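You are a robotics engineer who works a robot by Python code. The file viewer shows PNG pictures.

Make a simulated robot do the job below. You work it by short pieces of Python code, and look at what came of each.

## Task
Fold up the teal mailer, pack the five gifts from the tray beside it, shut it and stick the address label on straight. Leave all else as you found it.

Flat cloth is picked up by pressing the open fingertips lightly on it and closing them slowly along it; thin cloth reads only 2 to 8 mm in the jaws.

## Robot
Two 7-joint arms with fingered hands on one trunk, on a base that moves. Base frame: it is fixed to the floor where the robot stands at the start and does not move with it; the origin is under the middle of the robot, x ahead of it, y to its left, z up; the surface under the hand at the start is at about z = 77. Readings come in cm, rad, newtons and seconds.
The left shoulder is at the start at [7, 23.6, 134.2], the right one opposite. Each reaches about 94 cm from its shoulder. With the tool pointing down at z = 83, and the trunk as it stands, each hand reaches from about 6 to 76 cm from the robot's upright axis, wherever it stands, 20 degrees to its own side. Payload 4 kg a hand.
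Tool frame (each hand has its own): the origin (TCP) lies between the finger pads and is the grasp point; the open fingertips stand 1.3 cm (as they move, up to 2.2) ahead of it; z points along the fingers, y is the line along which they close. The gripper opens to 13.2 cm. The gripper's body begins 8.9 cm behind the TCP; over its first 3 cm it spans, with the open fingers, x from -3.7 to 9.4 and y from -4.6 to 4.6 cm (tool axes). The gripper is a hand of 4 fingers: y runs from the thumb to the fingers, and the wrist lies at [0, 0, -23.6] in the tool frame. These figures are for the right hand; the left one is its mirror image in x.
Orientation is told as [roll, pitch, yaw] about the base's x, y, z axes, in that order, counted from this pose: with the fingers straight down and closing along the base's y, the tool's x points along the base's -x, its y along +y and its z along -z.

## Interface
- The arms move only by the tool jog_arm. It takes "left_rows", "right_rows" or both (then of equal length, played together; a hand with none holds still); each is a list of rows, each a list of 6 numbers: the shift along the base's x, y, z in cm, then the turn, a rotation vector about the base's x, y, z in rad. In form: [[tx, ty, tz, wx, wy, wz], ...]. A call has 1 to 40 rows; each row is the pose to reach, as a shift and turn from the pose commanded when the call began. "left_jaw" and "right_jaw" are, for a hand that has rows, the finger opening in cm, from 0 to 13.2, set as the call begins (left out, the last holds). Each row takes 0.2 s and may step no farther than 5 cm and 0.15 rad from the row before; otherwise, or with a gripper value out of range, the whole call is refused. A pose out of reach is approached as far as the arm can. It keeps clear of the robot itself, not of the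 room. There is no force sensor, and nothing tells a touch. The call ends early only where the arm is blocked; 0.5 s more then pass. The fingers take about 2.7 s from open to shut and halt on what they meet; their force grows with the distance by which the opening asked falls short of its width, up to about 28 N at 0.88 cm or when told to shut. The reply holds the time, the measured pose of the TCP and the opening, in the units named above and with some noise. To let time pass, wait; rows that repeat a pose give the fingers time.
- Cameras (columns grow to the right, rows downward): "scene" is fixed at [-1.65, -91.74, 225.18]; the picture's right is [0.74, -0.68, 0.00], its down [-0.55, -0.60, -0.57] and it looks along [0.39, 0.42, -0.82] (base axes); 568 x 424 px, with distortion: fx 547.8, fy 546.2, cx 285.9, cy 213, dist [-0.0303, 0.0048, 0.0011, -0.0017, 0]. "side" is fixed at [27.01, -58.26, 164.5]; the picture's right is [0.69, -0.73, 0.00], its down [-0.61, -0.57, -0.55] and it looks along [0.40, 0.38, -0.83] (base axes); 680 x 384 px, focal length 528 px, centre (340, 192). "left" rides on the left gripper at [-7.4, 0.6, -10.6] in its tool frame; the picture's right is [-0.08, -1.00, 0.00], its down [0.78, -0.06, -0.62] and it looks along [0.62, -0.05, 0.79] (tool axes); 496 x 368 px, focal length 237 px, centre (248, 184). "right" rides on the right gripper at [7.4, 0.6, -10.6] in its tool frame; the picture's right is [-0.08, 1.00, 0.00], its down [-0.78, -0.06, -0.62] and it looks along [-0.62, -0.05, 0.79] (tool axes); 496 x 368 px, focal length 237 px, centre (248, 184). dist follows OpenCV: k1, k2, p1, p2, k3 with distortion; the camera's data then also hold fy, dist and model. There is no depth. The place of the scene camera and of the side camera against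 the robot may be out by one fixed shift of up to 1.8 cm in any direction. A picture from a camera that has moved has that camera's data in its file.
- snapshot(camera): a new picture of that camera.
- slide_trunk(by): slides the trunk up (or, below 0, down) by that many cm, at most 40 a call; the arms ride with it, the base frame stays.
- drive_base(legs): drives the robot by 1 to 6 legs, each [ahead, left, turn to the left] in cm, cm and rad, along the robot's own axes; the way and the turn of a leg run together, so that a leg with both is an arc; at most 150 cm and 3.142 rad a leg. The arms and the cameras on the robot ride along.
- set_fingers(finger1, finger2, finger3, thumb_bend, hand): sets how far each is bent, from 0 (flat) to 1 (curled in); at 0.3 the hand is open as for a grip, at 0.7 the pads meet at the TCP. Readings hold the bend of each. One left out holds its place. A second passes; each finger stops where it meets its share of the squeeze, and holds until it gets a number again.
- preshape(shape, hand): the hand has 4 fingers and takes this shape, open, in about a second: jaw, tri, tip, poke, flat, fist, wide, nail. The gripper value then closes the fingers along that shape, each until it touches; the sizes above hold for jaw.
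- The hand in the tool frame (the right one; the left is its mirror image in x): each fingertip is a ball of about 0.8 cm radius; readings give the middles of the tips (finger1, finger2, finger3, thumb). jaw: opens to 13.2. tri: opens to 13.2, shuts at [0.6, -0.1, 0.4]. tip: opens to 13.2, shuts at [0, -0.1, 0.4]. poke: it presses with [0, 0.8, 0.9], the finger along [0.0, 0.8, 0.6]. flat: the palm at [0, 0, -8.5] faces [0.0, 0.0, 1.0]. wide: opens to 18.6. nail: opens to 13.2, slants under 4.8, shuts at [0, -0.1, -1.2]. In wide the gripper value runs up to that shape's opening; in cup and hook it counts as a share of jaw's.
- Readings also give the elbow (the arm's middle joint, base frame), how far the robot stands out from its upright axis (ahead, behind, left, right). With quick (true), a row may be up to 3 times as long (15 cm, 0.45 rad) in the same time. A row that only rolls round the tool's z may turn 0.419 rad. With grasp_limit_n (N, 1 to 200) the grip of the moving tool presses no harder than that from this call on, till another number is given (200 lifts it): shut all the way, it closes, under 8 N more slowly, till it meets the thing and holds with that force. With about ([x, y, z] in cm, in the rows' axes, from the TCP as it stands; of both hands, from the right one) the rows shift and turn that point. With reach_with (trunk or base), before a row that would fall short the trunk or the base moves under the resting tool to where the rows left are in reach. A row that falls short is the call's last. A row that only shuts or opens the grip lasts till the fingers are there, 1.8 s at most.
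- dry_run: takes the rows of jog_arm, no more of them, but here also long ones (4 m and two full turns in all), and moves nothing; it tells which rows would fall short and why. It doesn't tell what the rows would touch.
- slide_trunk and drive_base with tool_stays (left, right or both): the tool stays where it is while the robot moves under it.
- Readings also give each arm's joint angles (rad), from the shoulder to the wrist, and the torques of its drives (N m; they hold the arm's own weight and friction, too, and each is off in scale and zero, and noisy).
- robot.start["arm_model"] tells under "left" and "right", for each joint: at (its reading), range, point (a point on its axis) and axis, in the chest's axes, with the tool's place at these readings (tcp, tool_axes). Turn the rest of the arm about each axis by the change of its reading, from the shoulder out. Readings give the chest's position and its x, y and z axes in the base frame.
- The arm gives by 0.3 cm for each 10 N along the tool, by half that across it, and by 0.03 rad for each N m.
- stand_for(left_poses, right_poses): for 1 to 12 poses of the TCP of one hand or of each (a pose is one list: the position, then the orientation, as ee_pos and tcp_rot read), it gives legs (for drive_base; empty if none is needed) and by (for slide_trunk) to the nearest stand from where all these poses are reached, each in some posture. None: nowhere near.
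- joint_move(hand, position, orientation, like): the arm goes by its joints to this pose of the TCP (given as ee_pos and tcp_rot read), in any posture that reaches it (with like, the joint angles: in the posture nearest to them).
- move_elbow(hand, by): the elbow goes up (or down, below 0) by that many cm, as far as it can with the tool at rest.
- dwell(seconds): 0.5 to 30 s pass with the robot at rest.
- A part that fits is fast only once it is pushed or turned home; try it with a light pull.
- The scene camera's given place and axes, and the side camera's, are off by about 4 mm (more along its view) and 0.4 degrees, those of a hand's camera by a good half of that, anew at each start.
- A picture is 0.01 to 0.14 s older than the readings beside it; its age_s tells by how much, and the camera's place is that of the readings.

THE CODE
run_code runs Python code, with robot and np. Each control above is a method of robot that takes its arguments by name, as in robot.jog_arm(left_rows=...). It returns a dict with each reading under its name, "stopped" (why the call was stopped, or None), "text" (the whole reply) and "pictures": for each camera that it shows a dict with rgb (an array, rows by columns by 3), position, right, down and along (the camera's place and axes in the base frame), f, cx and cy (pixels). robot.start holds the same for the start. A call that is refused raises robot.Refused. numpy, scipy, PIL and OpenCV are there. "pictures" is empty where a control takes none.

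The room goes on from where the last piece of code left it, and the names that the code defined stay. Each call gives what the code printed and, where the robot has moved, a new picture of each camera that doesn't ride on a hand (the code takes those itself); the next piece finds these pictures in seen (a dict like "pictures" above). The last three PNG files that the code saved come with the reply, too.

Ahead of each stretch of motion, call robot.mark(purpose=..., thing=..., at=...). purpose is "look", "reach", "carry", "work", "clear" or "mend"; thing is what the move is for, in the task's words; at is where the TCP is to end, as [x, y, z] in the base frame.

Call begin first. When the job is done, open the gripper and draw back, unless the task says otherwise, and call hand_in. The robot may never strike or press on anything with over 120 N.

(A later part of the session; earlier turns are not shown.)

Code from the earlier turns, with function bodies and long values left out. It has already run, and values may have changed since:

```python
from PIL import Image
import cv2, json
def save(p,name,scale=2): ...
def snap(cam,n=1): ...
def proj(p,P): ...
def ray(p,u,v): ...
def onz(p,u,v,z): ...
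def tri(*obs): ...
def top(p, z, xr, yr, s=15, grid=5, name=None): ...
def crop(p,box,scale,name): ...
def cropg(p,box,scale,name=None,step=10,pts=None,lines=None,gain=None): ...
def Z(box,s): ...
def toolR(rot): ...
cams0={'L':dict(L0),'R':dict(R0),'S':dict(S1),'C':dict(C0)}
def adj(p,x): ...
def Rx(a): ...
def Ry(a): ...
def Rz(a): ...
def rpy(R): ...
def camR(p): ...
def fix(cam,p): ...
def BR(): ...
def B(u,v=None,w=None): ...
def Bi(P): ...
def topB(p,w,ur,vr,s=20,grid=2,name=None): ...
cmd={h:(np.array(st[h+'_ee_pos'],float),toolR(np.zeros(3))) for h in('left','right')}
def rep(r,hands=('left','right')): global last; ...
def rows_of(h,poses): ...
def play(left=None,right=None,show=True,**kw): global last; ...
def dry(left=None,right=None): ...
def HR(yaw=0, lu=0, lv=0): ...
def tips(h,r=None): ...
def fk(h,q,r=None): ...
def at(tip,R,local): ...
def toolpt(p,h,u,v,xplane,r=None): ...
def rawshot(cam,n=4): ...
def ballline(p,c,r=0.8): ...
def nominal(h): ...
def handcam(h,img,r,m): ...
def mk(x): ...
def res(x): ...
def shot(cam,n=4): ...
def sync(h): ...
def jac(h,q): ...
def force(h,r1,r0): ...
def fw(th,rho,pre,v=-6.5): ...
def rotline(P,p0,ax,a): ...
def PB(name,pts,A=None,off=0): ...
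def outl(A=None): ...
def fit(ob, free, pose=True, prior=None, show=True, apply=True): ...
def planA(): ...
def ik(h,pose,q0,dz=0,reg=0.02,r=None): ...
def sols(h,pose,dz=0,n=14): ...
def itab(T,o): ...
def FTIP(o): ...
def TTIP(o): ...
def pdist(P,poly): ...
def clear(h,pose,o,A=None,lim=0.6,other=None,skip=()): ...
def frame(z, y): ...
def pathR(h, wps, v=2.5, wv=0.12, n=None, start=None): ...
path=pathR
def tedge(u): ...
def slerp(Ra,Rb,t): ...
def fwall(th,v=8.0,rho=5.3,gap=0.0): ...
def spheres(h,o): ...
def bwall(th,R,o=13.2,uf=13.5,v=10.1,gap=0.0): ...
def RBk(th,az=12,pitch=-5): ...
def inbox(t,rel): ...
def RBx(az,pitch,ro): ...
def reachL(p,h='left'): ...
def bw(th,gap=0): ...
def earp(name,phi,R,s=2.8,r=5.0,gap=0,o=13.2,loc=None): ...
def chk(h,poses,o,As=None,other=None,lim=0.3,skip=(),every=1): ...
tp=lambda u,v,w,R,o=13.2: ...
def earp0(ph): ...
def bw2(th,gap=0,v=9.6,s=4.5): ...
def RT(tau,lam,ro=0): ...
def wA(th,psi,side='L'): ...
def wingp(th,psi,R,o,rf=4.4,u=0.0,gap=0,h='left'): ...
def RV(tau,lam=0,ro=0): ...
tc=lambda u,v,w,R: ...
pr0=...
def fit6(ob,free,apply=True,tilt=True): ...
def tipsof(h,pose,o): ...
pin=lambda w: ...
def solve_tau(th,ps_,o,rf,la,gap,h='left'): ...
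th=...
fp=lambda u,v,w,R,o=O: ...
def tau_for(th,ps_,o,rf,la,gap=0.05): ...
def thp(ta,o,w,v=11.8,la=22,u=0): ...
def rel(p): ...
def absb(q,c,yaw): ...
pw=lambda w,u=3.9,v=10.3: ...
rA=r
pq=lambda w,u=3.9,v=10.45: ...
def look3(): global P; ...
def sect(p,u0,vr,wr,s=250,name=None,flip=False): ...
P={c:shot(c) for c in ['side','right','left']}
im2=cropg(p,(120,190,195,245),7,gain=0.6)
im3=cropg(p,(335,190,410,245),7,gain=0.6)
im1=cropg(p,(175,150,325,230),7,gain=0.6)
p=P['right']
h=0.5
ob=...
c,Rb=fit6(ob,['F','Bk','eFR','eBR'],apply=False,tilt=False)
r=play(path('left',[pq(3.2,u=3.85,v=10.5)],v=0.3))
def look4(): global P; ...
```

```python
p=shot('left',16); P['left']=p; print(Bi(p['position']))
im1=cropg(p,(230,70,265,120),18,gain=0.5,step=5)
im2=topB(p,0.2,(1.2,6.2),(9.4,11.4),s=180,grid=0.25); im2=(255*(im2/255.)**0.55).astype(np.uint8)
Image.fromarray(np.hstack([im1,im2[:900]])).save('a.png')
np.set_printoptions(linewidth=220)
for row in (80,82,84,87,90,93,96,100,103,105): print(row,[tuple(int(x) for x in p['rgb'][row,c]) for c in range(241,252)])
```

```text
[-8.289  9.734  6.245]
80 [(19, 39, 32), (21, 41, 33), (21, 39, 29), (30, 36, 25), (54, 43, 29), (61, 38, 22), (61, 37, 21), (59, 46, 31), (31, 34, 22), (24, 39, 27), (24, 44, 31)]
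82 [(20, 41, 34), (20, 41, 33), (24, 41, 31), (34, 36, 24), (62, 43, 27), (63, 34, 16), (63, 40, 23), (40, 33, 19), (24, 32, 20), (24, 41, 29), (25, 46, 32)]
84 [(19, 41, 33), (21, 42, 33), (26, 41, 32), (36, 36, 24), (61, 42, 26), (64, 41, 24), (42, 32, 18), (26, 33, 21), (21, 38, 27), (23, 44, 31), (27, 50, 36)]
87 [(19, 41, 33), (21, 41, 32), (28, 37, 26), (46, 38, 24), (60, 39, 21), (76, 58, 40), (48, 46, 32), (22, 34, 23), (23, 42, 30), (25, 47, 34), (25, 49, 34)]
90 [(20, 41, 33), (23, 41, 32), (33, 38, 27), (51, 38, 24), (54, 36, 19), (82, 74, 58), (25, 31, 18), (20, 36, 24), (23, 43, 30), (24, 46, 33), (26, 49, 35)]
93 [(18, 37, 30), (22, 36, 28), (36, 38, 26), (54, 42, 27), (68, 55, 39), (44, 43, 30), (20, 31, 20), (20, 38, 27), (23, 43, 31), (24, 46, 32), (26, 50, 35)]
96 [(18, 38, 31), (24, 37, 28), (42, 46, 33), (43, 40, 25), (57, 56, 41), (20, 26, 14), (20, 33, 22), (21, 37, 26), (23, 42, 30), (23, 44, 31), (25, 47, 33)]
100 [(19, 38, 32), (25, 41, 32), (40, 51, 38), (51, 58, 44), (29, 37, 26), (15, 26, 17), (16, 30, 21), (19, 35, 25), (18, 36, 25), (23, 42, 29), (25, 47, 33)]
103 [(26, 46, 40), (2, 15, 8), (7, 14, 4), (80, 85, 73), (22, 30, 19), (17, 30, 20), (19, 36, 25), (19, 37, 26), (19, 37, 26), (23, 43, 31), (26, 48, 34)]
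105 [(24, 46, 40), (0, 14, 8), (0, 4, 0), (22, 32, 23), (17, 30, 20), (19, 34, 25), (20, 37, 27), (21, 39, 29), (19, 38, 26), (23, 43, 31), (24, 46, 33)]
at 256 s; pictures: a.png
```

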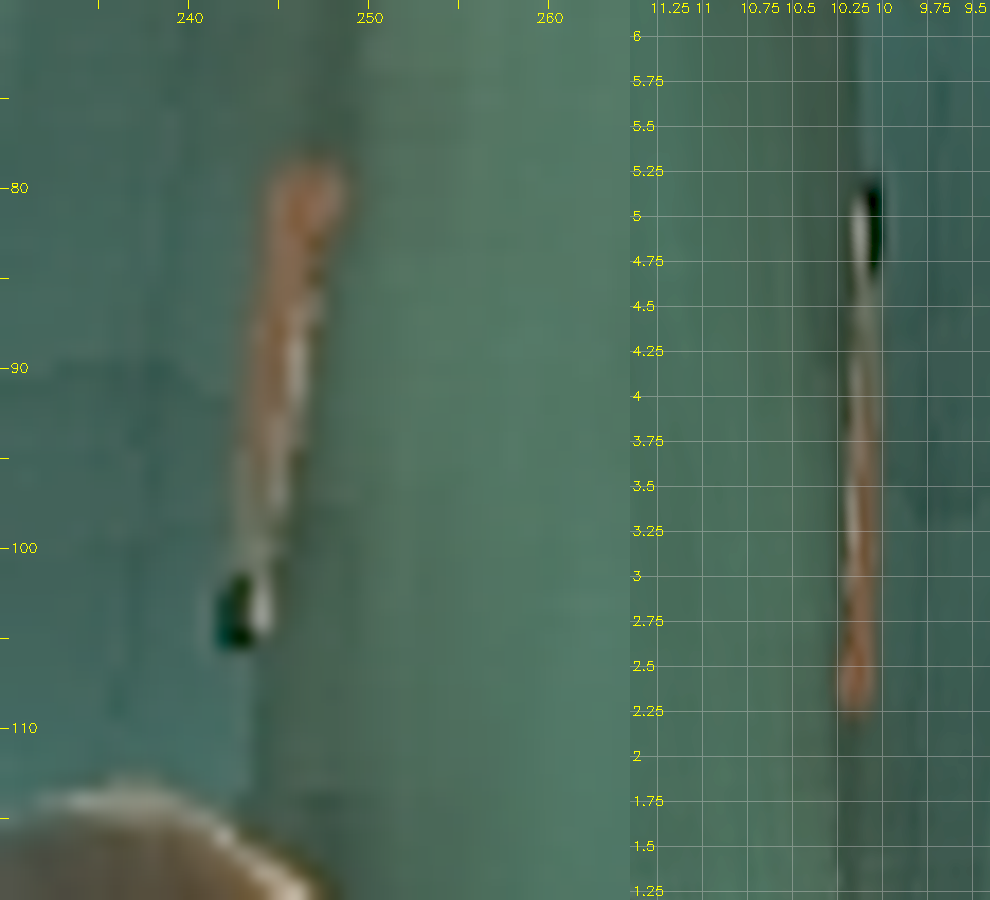

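```python
def pics():
    out=[]
    for k,v in list(globals().items()):
        if isinstance(v,dict):
            if 'rgb' in v and 'position' in v: out.append((k,v))
            else:
                for k2,v2 in v.items():
                    if isinstance(v2,dict) and 'rgb' in v2 and 'position' in v2: out.append((k+'.'+str(k2),v2))
    return out
L=[(k,v) for k,v in pics() if v['rgb'].shape[1]==496]
print([(k,np.round(v['position']).tolist()) for k,v in L])
th=[]
for k,v in L:
    im=cv2.resize(v['rgb'],(248,184)).copy(); cv2.putText(im,k,(3,14),0,0.5,(255,255,0),1); th.append(im)
while len(th)%5: th.append(np.zeros_like(th[0]))
Image.fromarray(np.vstack([np.hstack(th[i:i+5]) for i in range(0,len(th),5)])).save('a.png')
import os; print(os.listdir('.')[:80])
```

```text
Traceback (most recent call last):
  File "code149", line 11, in <module>
    L=[(k,v) for k,v in pics() if v['rgb'].shape[1]==496]
                                  ^^^^^^^^^^^^^^
AttributeError: 'NoneType' object has no attribute 'shape'
at 256 s; pictures: none, as the robot has not moved
```

```python
L=[(k,v) for k,v in pics() if v['rgb'] is not None and v['rgb'].shape[1]==496]
print([(k,np.round(v['position']).tolist()) for k,v in L])
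th=[]
for k,v in L:
    im=cv2.resize(v['rgb'],(248,184)).copy(); cv2.putText(im,k,(3,14),0,0.5,(255,255,0),1); th.append(im)
while len(th)%5: th.append(np.zeros_like(th[0]))
Image.fromarray(np.vstack([np.hstack(th[i:i+5]) for i in range(0,len(th),5)])).save('a.png')
```

```text
[('p', [42.0, 26.0, 83.0]), ('P.right', [48.0, -1.0, 91.0]), ('P.left', [42.0, 26.0, 83.0]), ('cams0.L', [64.0, 24.0, 102.0]), ('cams0.R', [48.0, -22.0, 100.0]), ('cams.L', [64.0, 24.0, 102.0]), ('cams.R', [48.0, -22.0, 100.0]), ('Rn', [48.0, -22.0, 100.0]), ('pl', [42.0, 27.0, 81.0]), ('pr', [48.0, -1.0, 91.0]), ('Lp', [46.0, 38.0, 92.0]), ('R1', [44.0, 10.0, 92.0]), ('R1c', [43.0, 10.0, 92.0]), ('R0c', [48.0, -22.0, 100.0]), ('L0c', [64.0, 24.0, 102.0]), ('p1', [48.0, -1.0, 91.0]), ('pr0', [51.0, -0.0, 90.0]), ('pr1', [48.0, -1.0, 91.0]), ('pl1', [38.0, 29.0, 88.0])]
at 256 s; pictures: a.png
```

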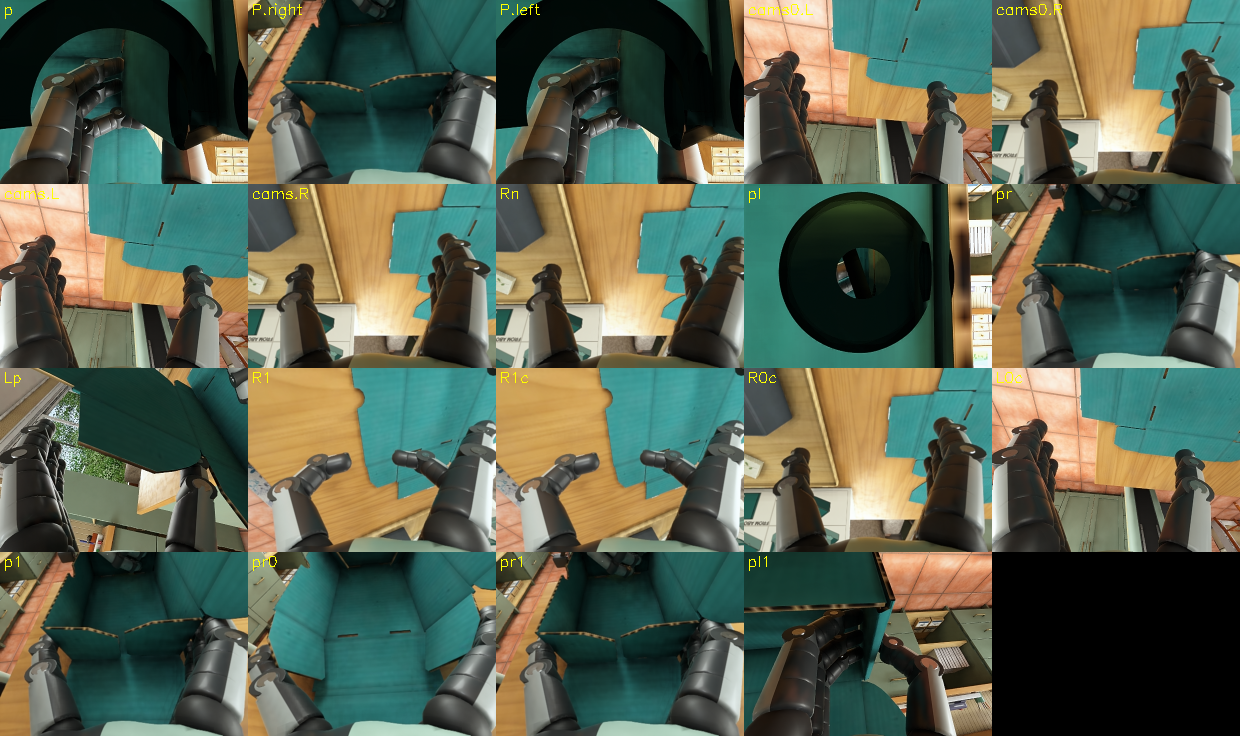

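```python
cropg(pr0,(165,135,345,265),6,'a.png',gain=0.8)
im=top(pr0,77.3,(pr0['position'][0]-9,pr0['position'][0]+9),(-3,10),s=55,grid=1,name='b.png')
q=cams0['L']; im=top(q,77.3,(48,62),(16,34),s=55,grid=1,name='c.png')
print(pr0['position'],q['position'])
```

```text
[50.761 -0.146 90.403] [ 63.77  24.25 102.31]
at 256 s; pictures: a.png, b.png, c.png
```

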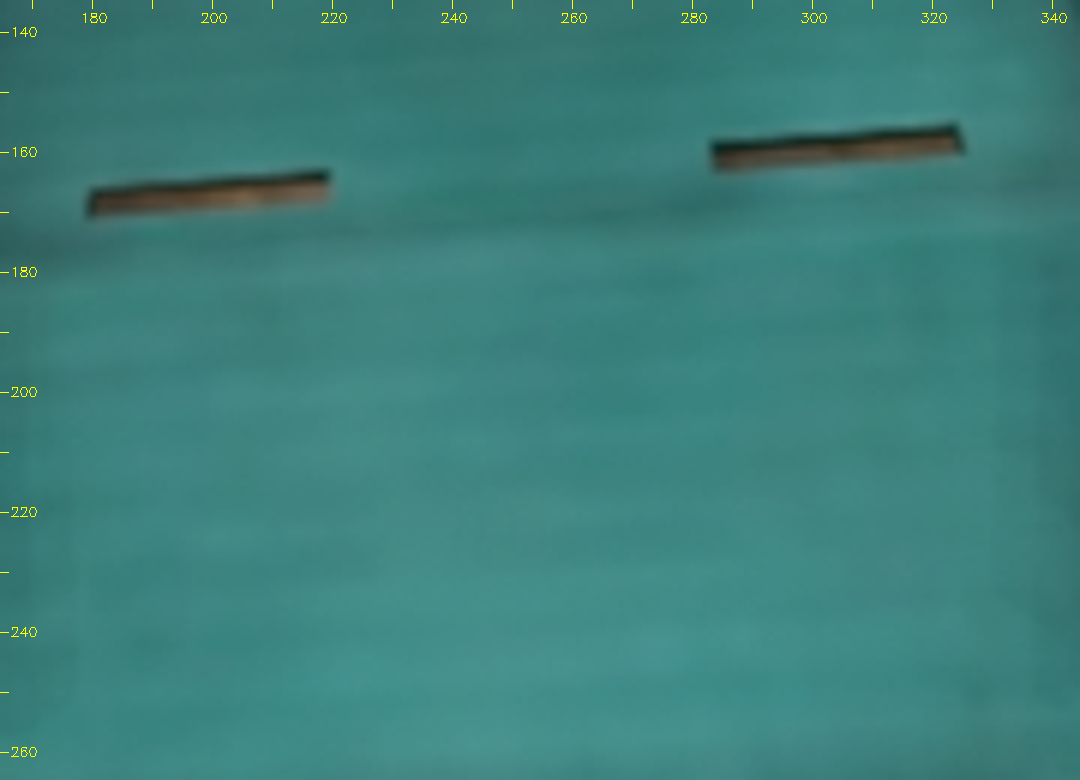

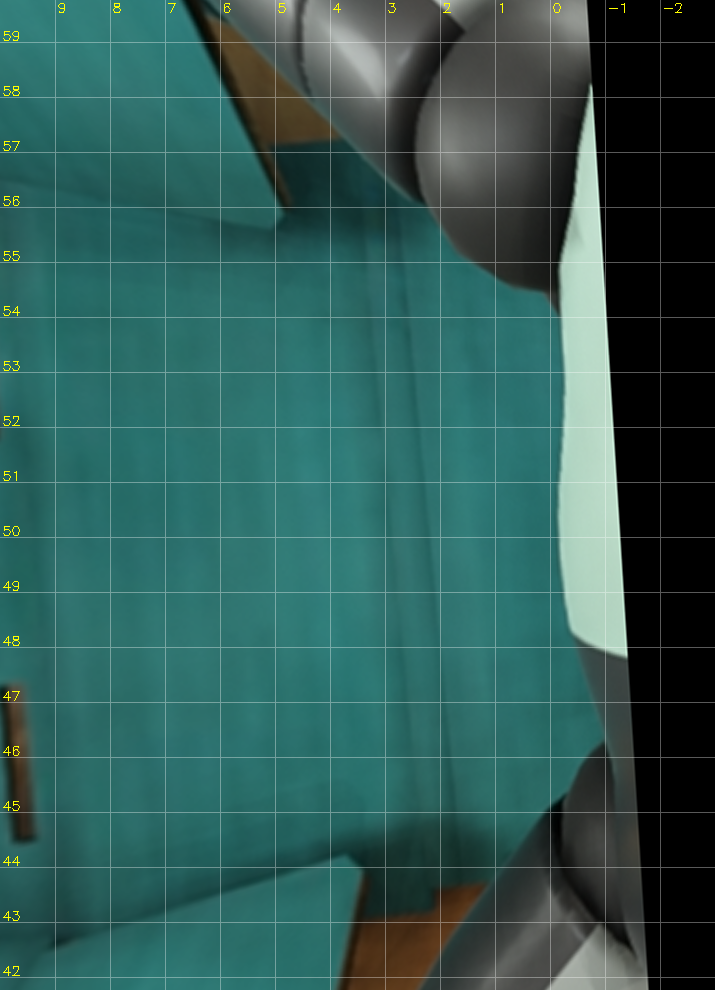

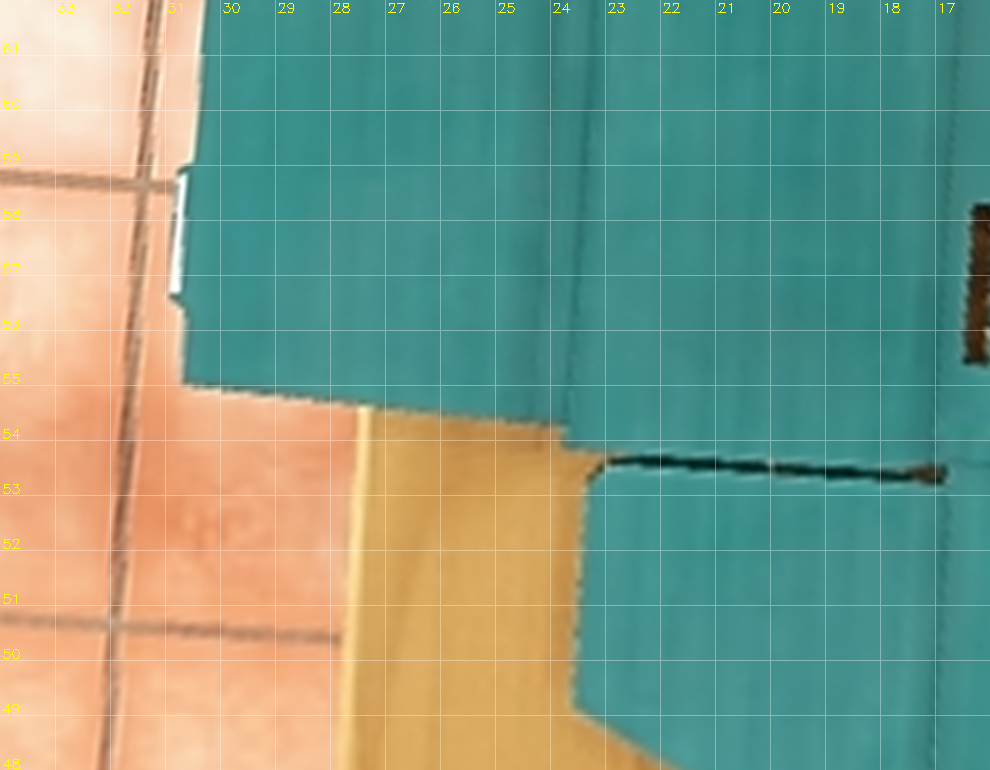

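```python
S256=dict(P)
r=play(path('left',[pq(2.0,u=3.7,v=10.65)],v=0.3))
print(r['left_bend'],r['left_fingertips']); print(np.round(Bi(tips('left')),2)); print('F',force('left',r,rA).round(1))
look4()
```

```text
left pos [54.45 24.78 81.4 ] err [ 0.48 -0.43  2.3 ] roterr [-0.001 -0.018  0.001] w 1.71 box [ 4.22 10.27  4.3 ]
   q [1.511, 0.475, -2.166, 2.025, -0.764, -1.091, 1.185] tau [-8.38, 3.36, -7.53, -0.03, -4.0, 6.38, 0.52]
['clock: 257.0', "left joints allow a turn about the tool's z of: [4.538, -5.061]"]
[0.72, 0.72, 0.91, 0.68] [[-2.27, 0.61, 0.08], [-0.04, 0.56, 0.15], [2.3, -1.87, -2.94], [-0.04, -1.58, 0.49]]
[[ 2.71  9.72  2.59]
 [ 4.31  9.72  4.15]
 [ 3.7  12.01  8.06]
 [ 4.55 11.86  3.99]]
F [ 5.2 -5.7 44.3]
at 257 s; pictures: scene, side, a.png, b.png, c.png
```

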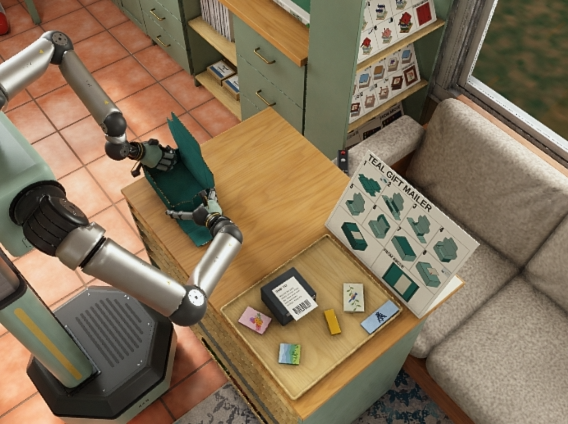

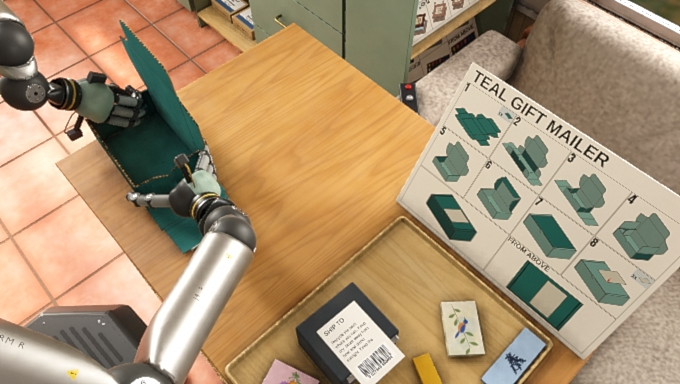

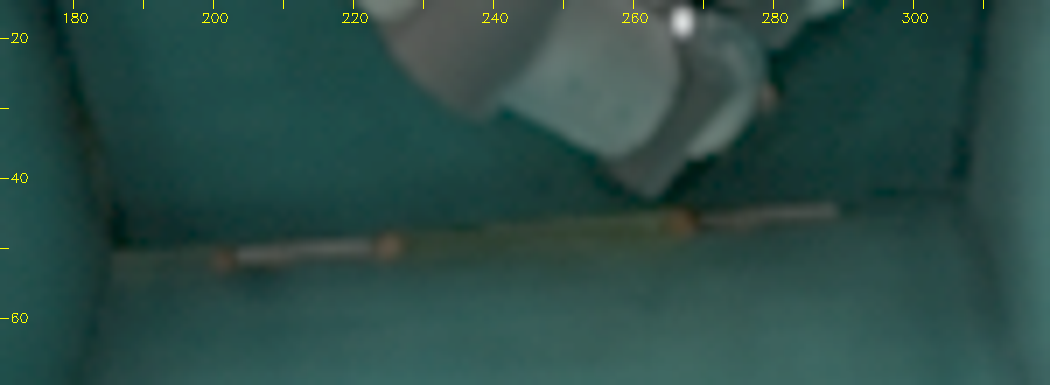

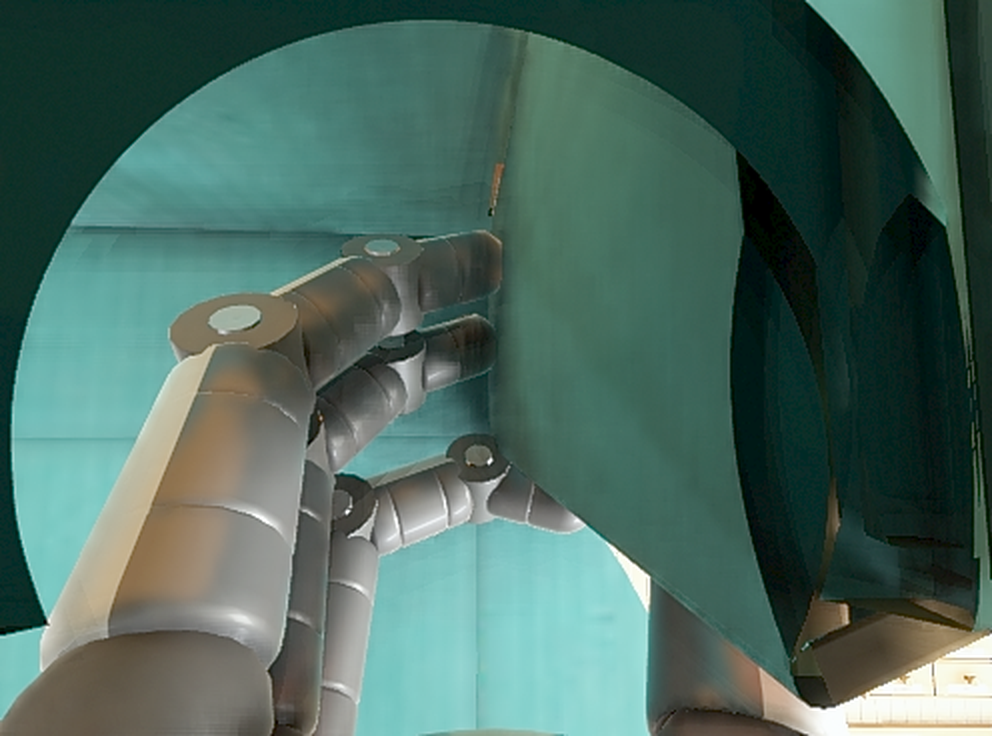

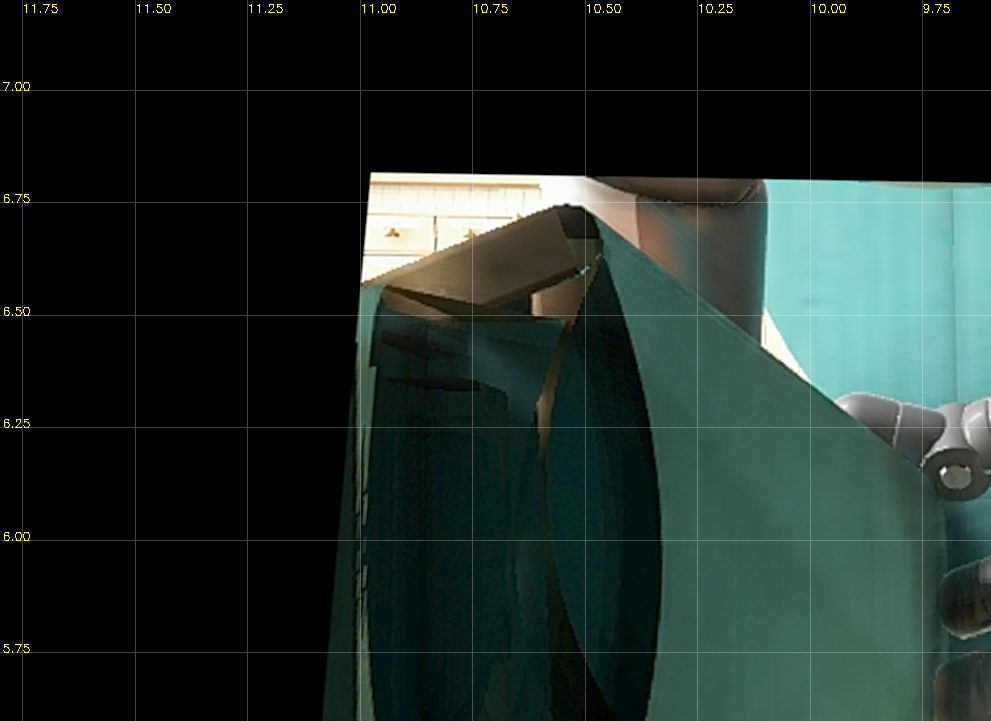

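```python
S257=dict(P)
r=play(path('left',[pq(4.1,u=3.95,v=10.5)],v=0.7),show=False)
r=robot.set_fingers(finger1=0.82,finger2=0.8,hand='left'); rep(r,['left'])
print(r['left_bend'],r['left_fingertips']); print(np.round(Bi(tips('left')),2)); print('F',force('left',r,rA).round(1))
def look5():
    global P
    P={c:shot(c,8) for c in ['right','left']}; p=P['left']
    cropg(P['right'],(170,15,320,70),7,'a.png',gain=0.5)
    im2=topB(p,0.2,(1.2,6.2),(9.4,11.4),s=147,grid=0.25); im2=(255*(im2/255.)**0.55).astype(np.uint8)
    im1=np.array(Image.fromarray((255*(p['rgb']/255.)**0.55).astype(np.uint8)).resize((992,736),Image.LANCZOS))
    Image.fromarray(np.hstack([im1[:735],im2[:735]])).save('b.png')
    sect(p,-6.85,(9.6,11.8),(5.6,7.2),450,'c.png');
look5()
```

```text
left pos [54.23 24.94 81.37] err [ 0.03 -0.1   0.17] roterr [-0.009  0.001 -0.004] w 1.71 box [ 3.99 10.41  4.27]
   q [1.518, 0.487, -2.154, 2.047, -0.787, -1.08, 1.199] tau [15.72, 0.73, 6.31, 0.75, -0.4, 0.09, 0.0]
['clock: 259.3']
[0.72, 0.72, 0.91, 0.68] [[-2.31, 0.55, 0.13], [0.01, 0.5, 0.08], [2.26, -1.92, -2.77], [-0.04, -1.58, 0.49]]
[[ 2.45  9.91  2.53]
 [ 4.05  9.91  4.21]
 [ 3.64 12.24  7.88]
 [ 4.31 12.    3.94]]
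F [1.6 0.7 3.4]
at 259 s; pictures: scene, side, a.png, b.png, c.png
```

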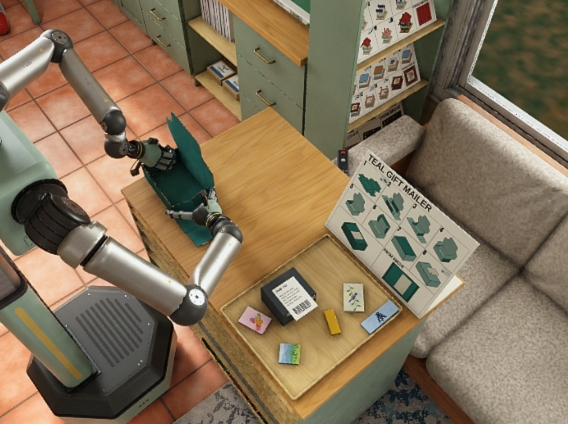

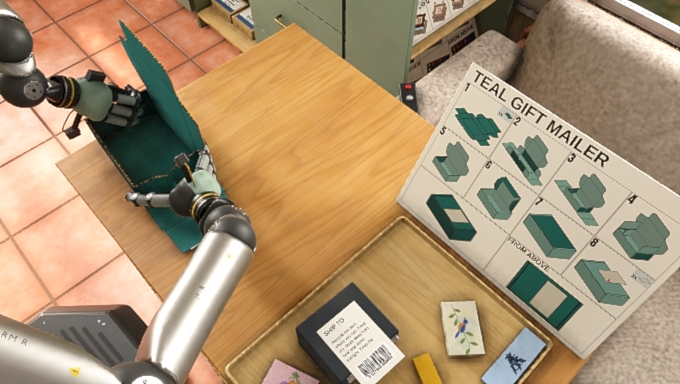

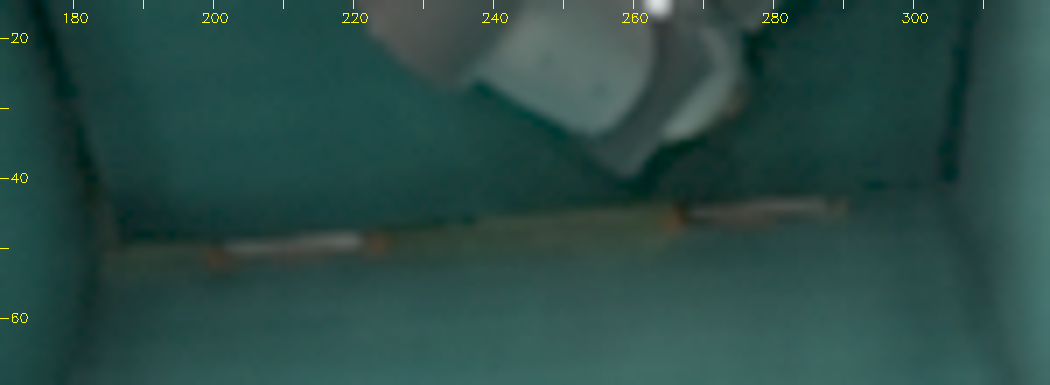

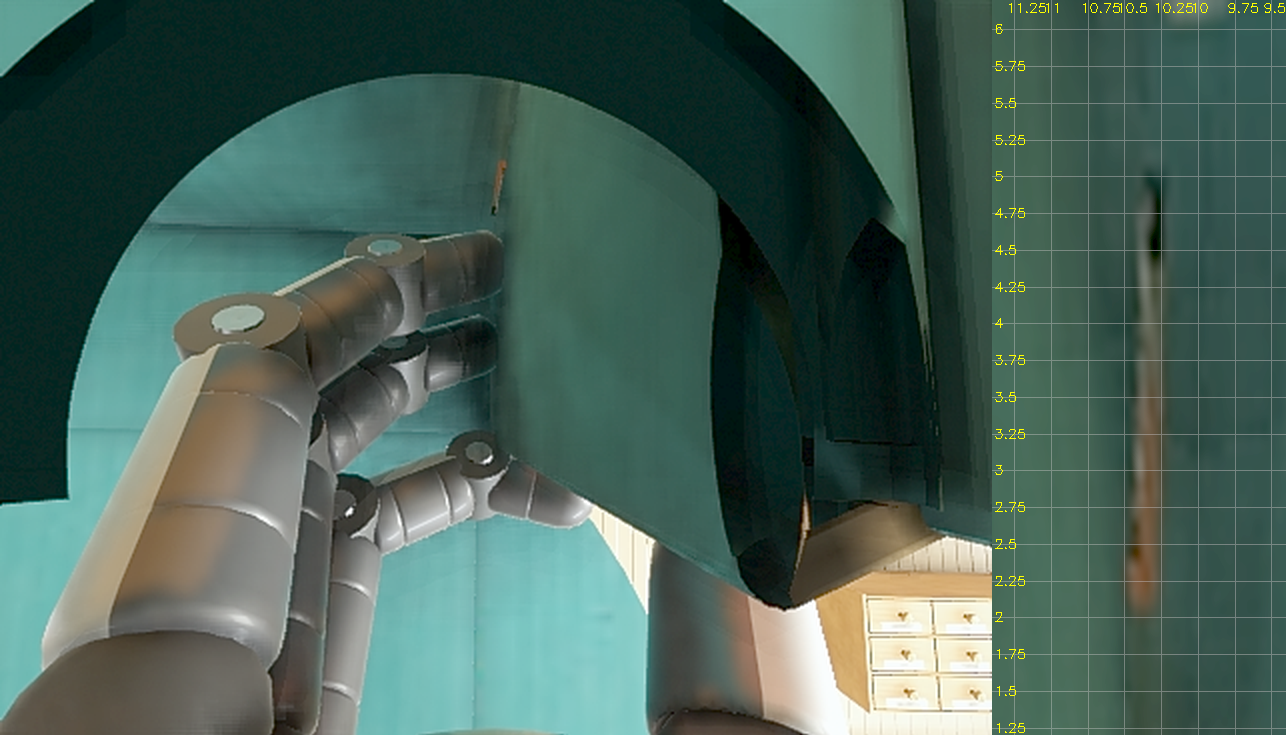

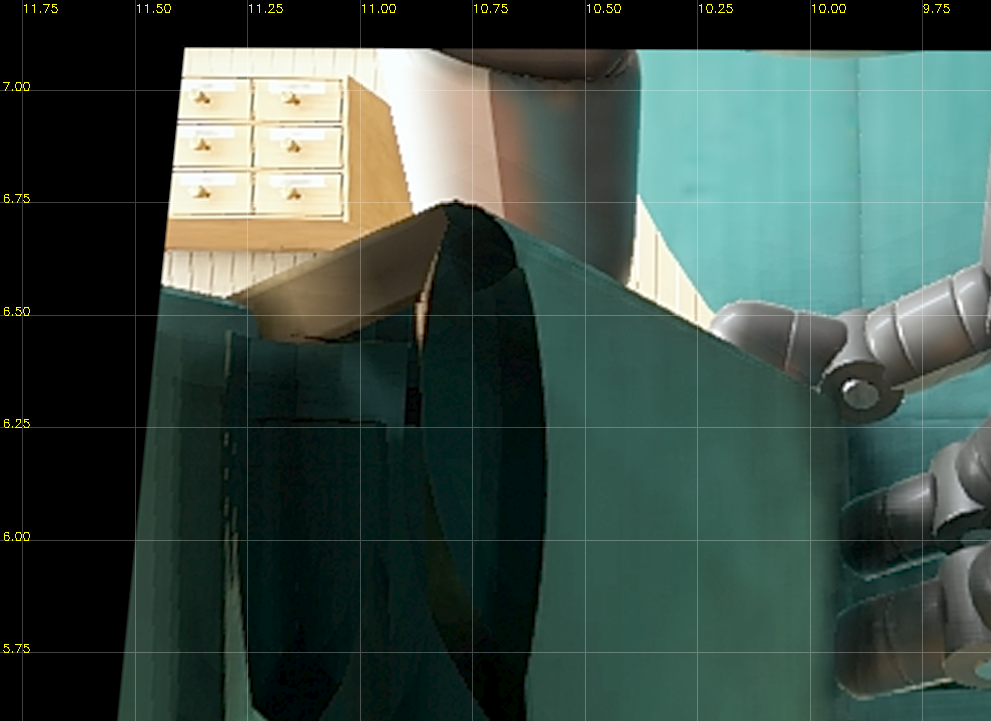

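```python
S259=dict(P)
r=play(path('left',[pq(2.7,u=3.75,v=10.7)],v=0.3))
print(r['left_bend'],r['left_fingertips']); print(np.round(Bi(tips('left')),2)); print('F',force('left',r,rA).round(1))
look5()
```

```text
left pos [54.36 24.86 81.36] err [ 0.34 -0.4   1.56] roterr [-0.009 -0.01  -0.   ] w 1.71 box [ 4.13 10.34  4.26]
   q [1.529, 0.483, -2.171, 2.044, -0.768, -1.08, 1.197] tau [0.57, 2.9, -3.43, 0.26, -2.82, 4.27, 0.12]
['clock: 260.9', "left joints allow a turn about the tool's z of: [4.538, -5.061]"]
[0.72, 0.73, 0.92, 0.68] [[-2.31, 0.47, 0.15], [0.01, 0.5, 0.08], [2.33, -1.89, -2.97], [-0.06, -1.72, 0.49]]
[[ 2.62  9.92  2.49]
 [ 4.19  9.84  4.2 ]
 [ 3.63 12.13  8.05]
 [ 4.43 12.07  3.92]]
F [ 4.  -4.2 30.2]
at 261 s; pictures: scene, side, a.png, b.png, c.png
```

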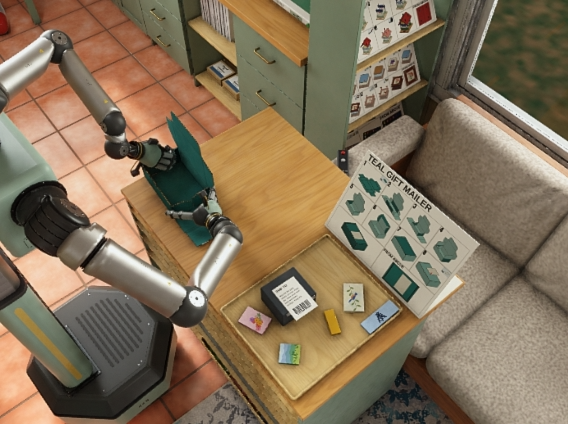

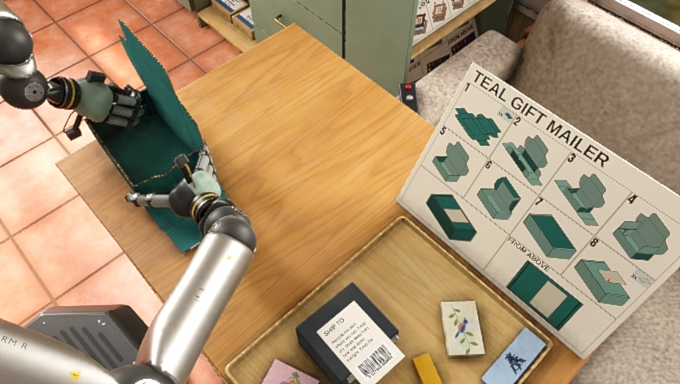

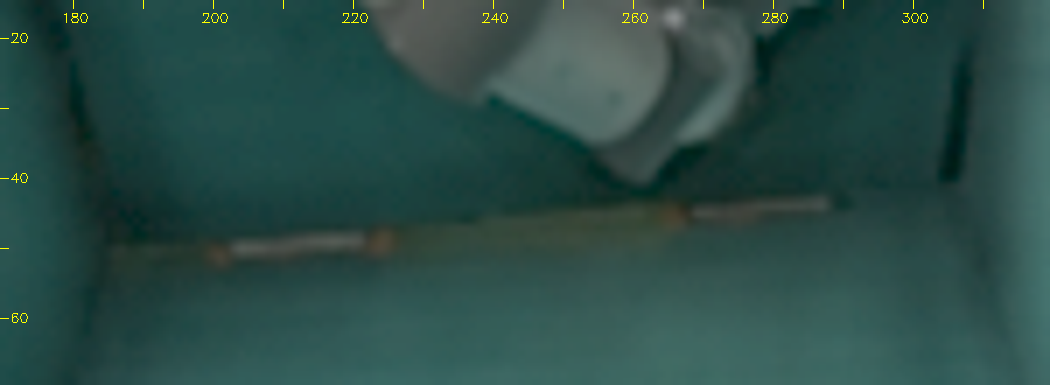

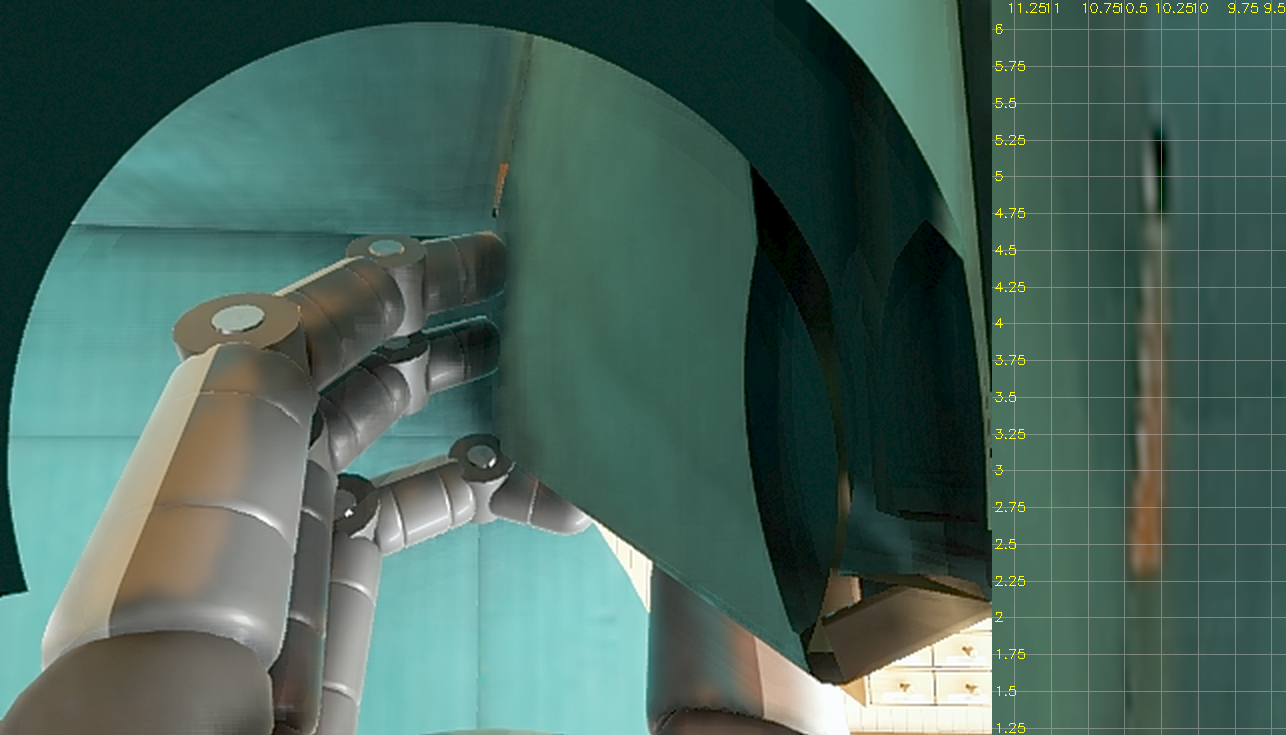

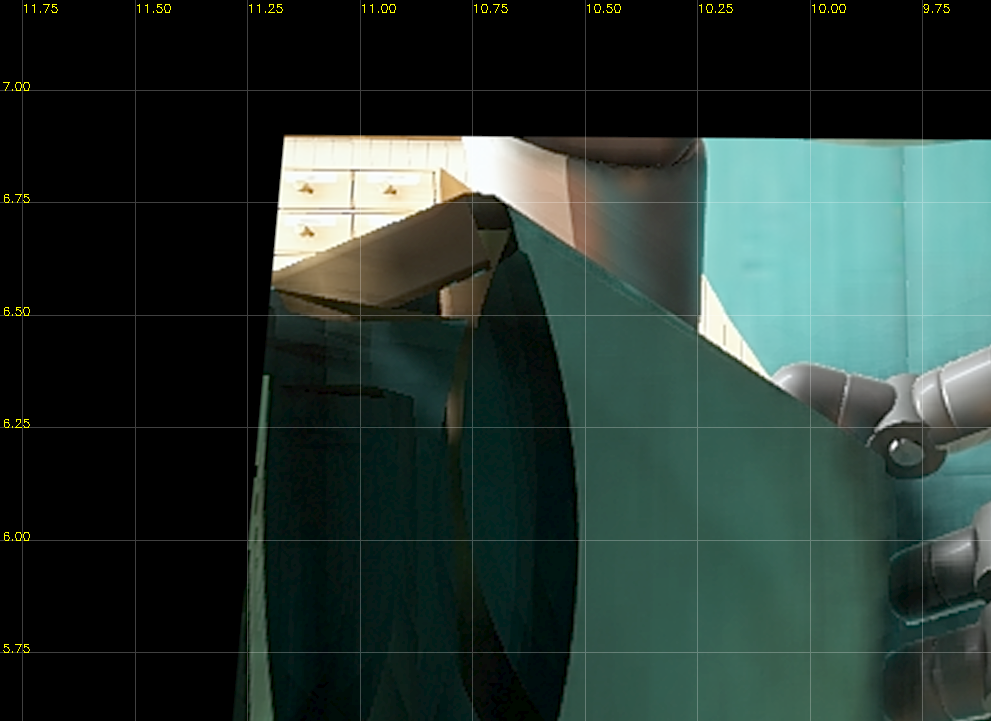

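```python
S261=dict(P)
r=play([cmd['left']]*3+path('left',[pq(2.1,u=3.6,v=10.7)],v=0.25),grasp_limit_n=11)
print(r['left_bend'],r['left_fingertips']); print(np.round(Bi(tips('left')),2)); print('F',force('left',r,rA).round(1))
look5()
```

```text
left pos [54.41 24.96 81.26] err [ 0.54 -0.31  2.06] roterr [-0.008 -0.012 -0.003] w 1.74 box [ 4.17 10.45  4.16]
   q [1.525, 0.482, -2.176, 2.035, -0.75, -1.082, 1.182] tau [-6.7, 2.93, -6.33, 0.86, -3.84, 5.87, 0.37]
['clock: 262.4', "left joints allow a turn about the tool's z of: [4.538, -5.061]"]
[0.73, 0.73, 0.93, 0.68] [[-2.34, 0.52, 0.0], [-0.01, 0.38, -0.01], [2.31, -2.04, -3.25], [0.06, -1.83, 0.57]]
[[ 2.53  9.98  2.47]
 [ 4.15 10.07  4.15]
 [ 3.46 12.37  8.14]
 [ 4.62 12.28  3.86]]
F [ 6.7 -5.4 39.7]
at 262 s; pictures: scene, side, a.png, b.png, c.png
```

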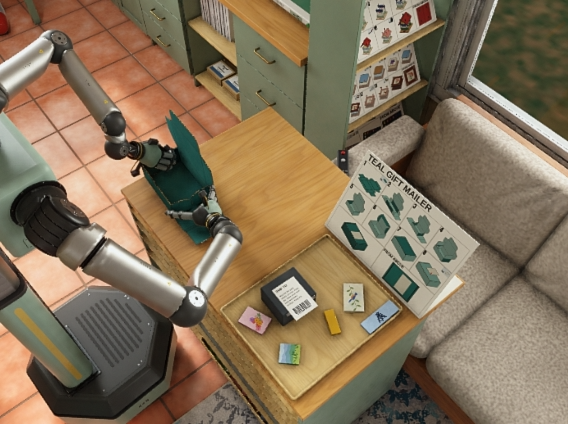

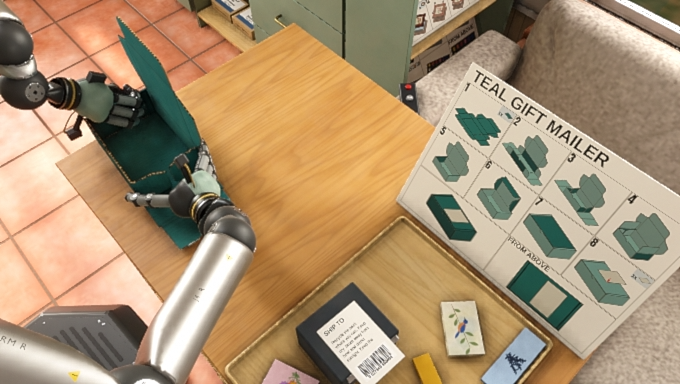

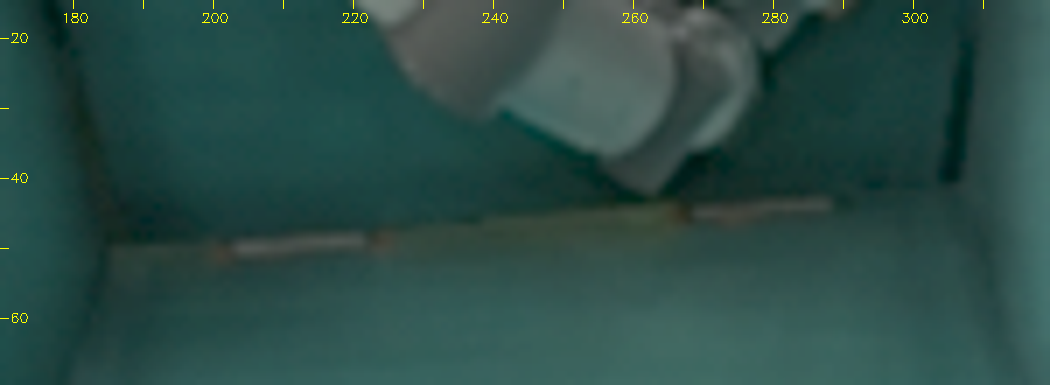

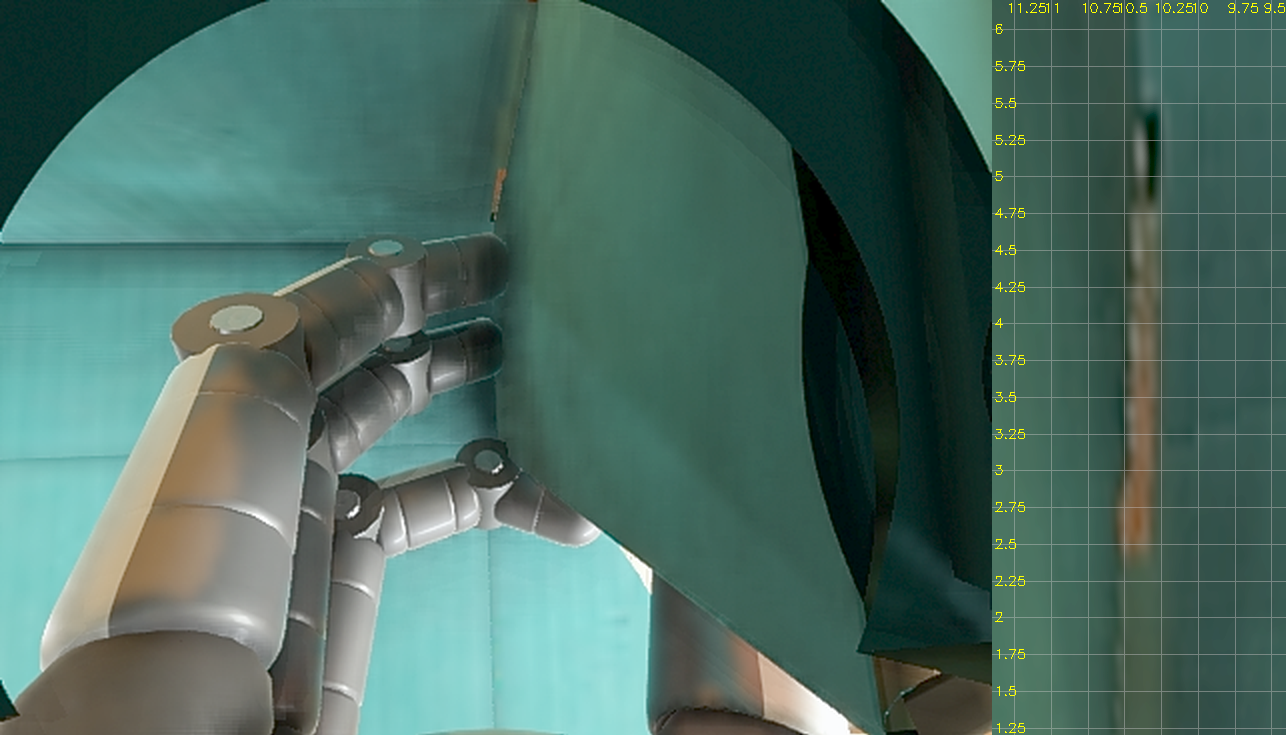

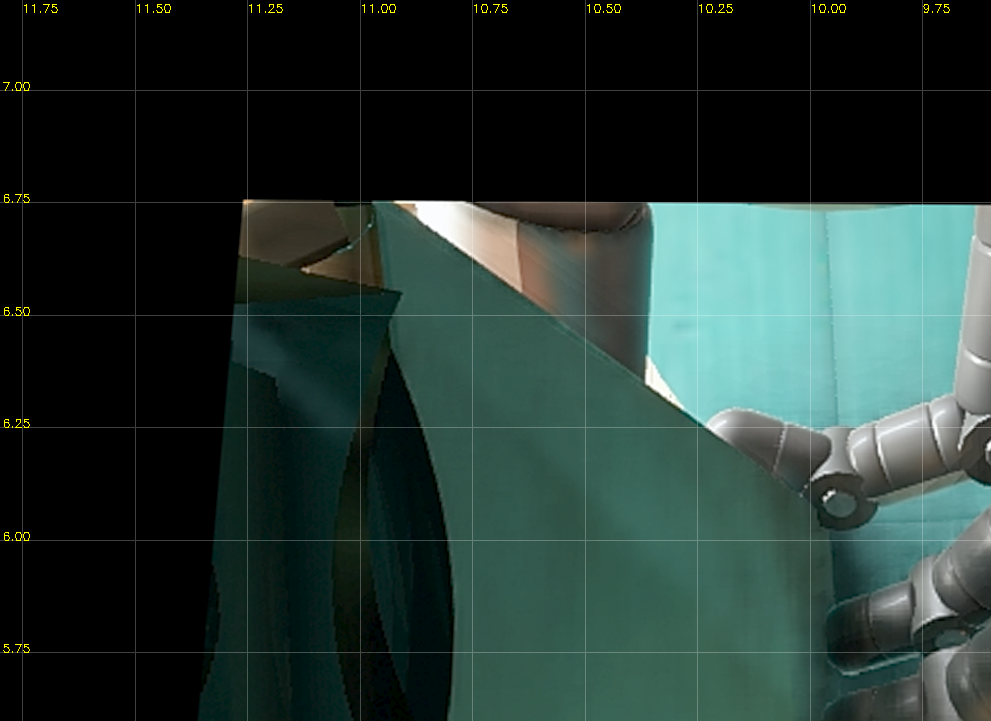

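```python
S262=dict(P)
r=play(path('left',[pq(3.5,u=3.9,v=10.35)],v=0.6),show=False)
r=robot.set_fingers(finger1=0.65,finger2=0.66,hand='left'); last=r
pm=shot('left'); imm=(255*(topB(pm,0.2,(1.2,6.2),(9.4,11.4),s=147,grid=0.25)/255.)**0.55).astype(np.uint8); print(r['left_fingertips'],force('left',r,rA).round(1))
r=play(path('left',[pq(4.6,u=3.9,v=10.35)],v=0.5))
print(r['left_bend'],r['left_fingertips']); print(np.round(Bi(tips('left')),2)); print('F',force('left',r,rA).round(1))
look5()
im=np.array(Image.open('c.png')); Image.fromarray(np.hstack([im[:720],imm[:720]])).save('c.png')
```

```text
[[-2.31, 1.46, 0.24], [0.07, 1.39, 0.33], [2.3, -2.01, -3.16], [-0.01, -1.76, 0.62]] [ 1.9  5.8 14. ]
left pos [54.32 25.07 81.79] err [0.18 0.18 0.09] roterr [-0.003  0.003 -0.007] w 2.59 box [ 4.07 10.55  4.69]
   q [1.525, 0.496, -2.138, 2.059, -0.827, -1.07, 1.216] tau [18.32, -0.53, 8.39, 1.71, 1.25, -0.19, 0.1]
['clock: 265.4', "left joints allow a turn about the tool's z of: [4.712, -5.236]"]
[0.65, 0.67, 0.92, 0.69] [[-2.32, 1.69, 0.28], [0.07, 1.39, 0.33], [2.39, -1.94, -3.08], [0.0, -1.58, 0.64]]
[[ 2.61  8.92  2.8 ]
 [ 4.34  9.16  4.46]
 [ 3.6  12.37  8.62]
 [ 4.53 12.14  4.29]]
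F [-0.6  6.3  1.2]
at 265 s; pictures: scene, side, a.png, b.png, c.png
```

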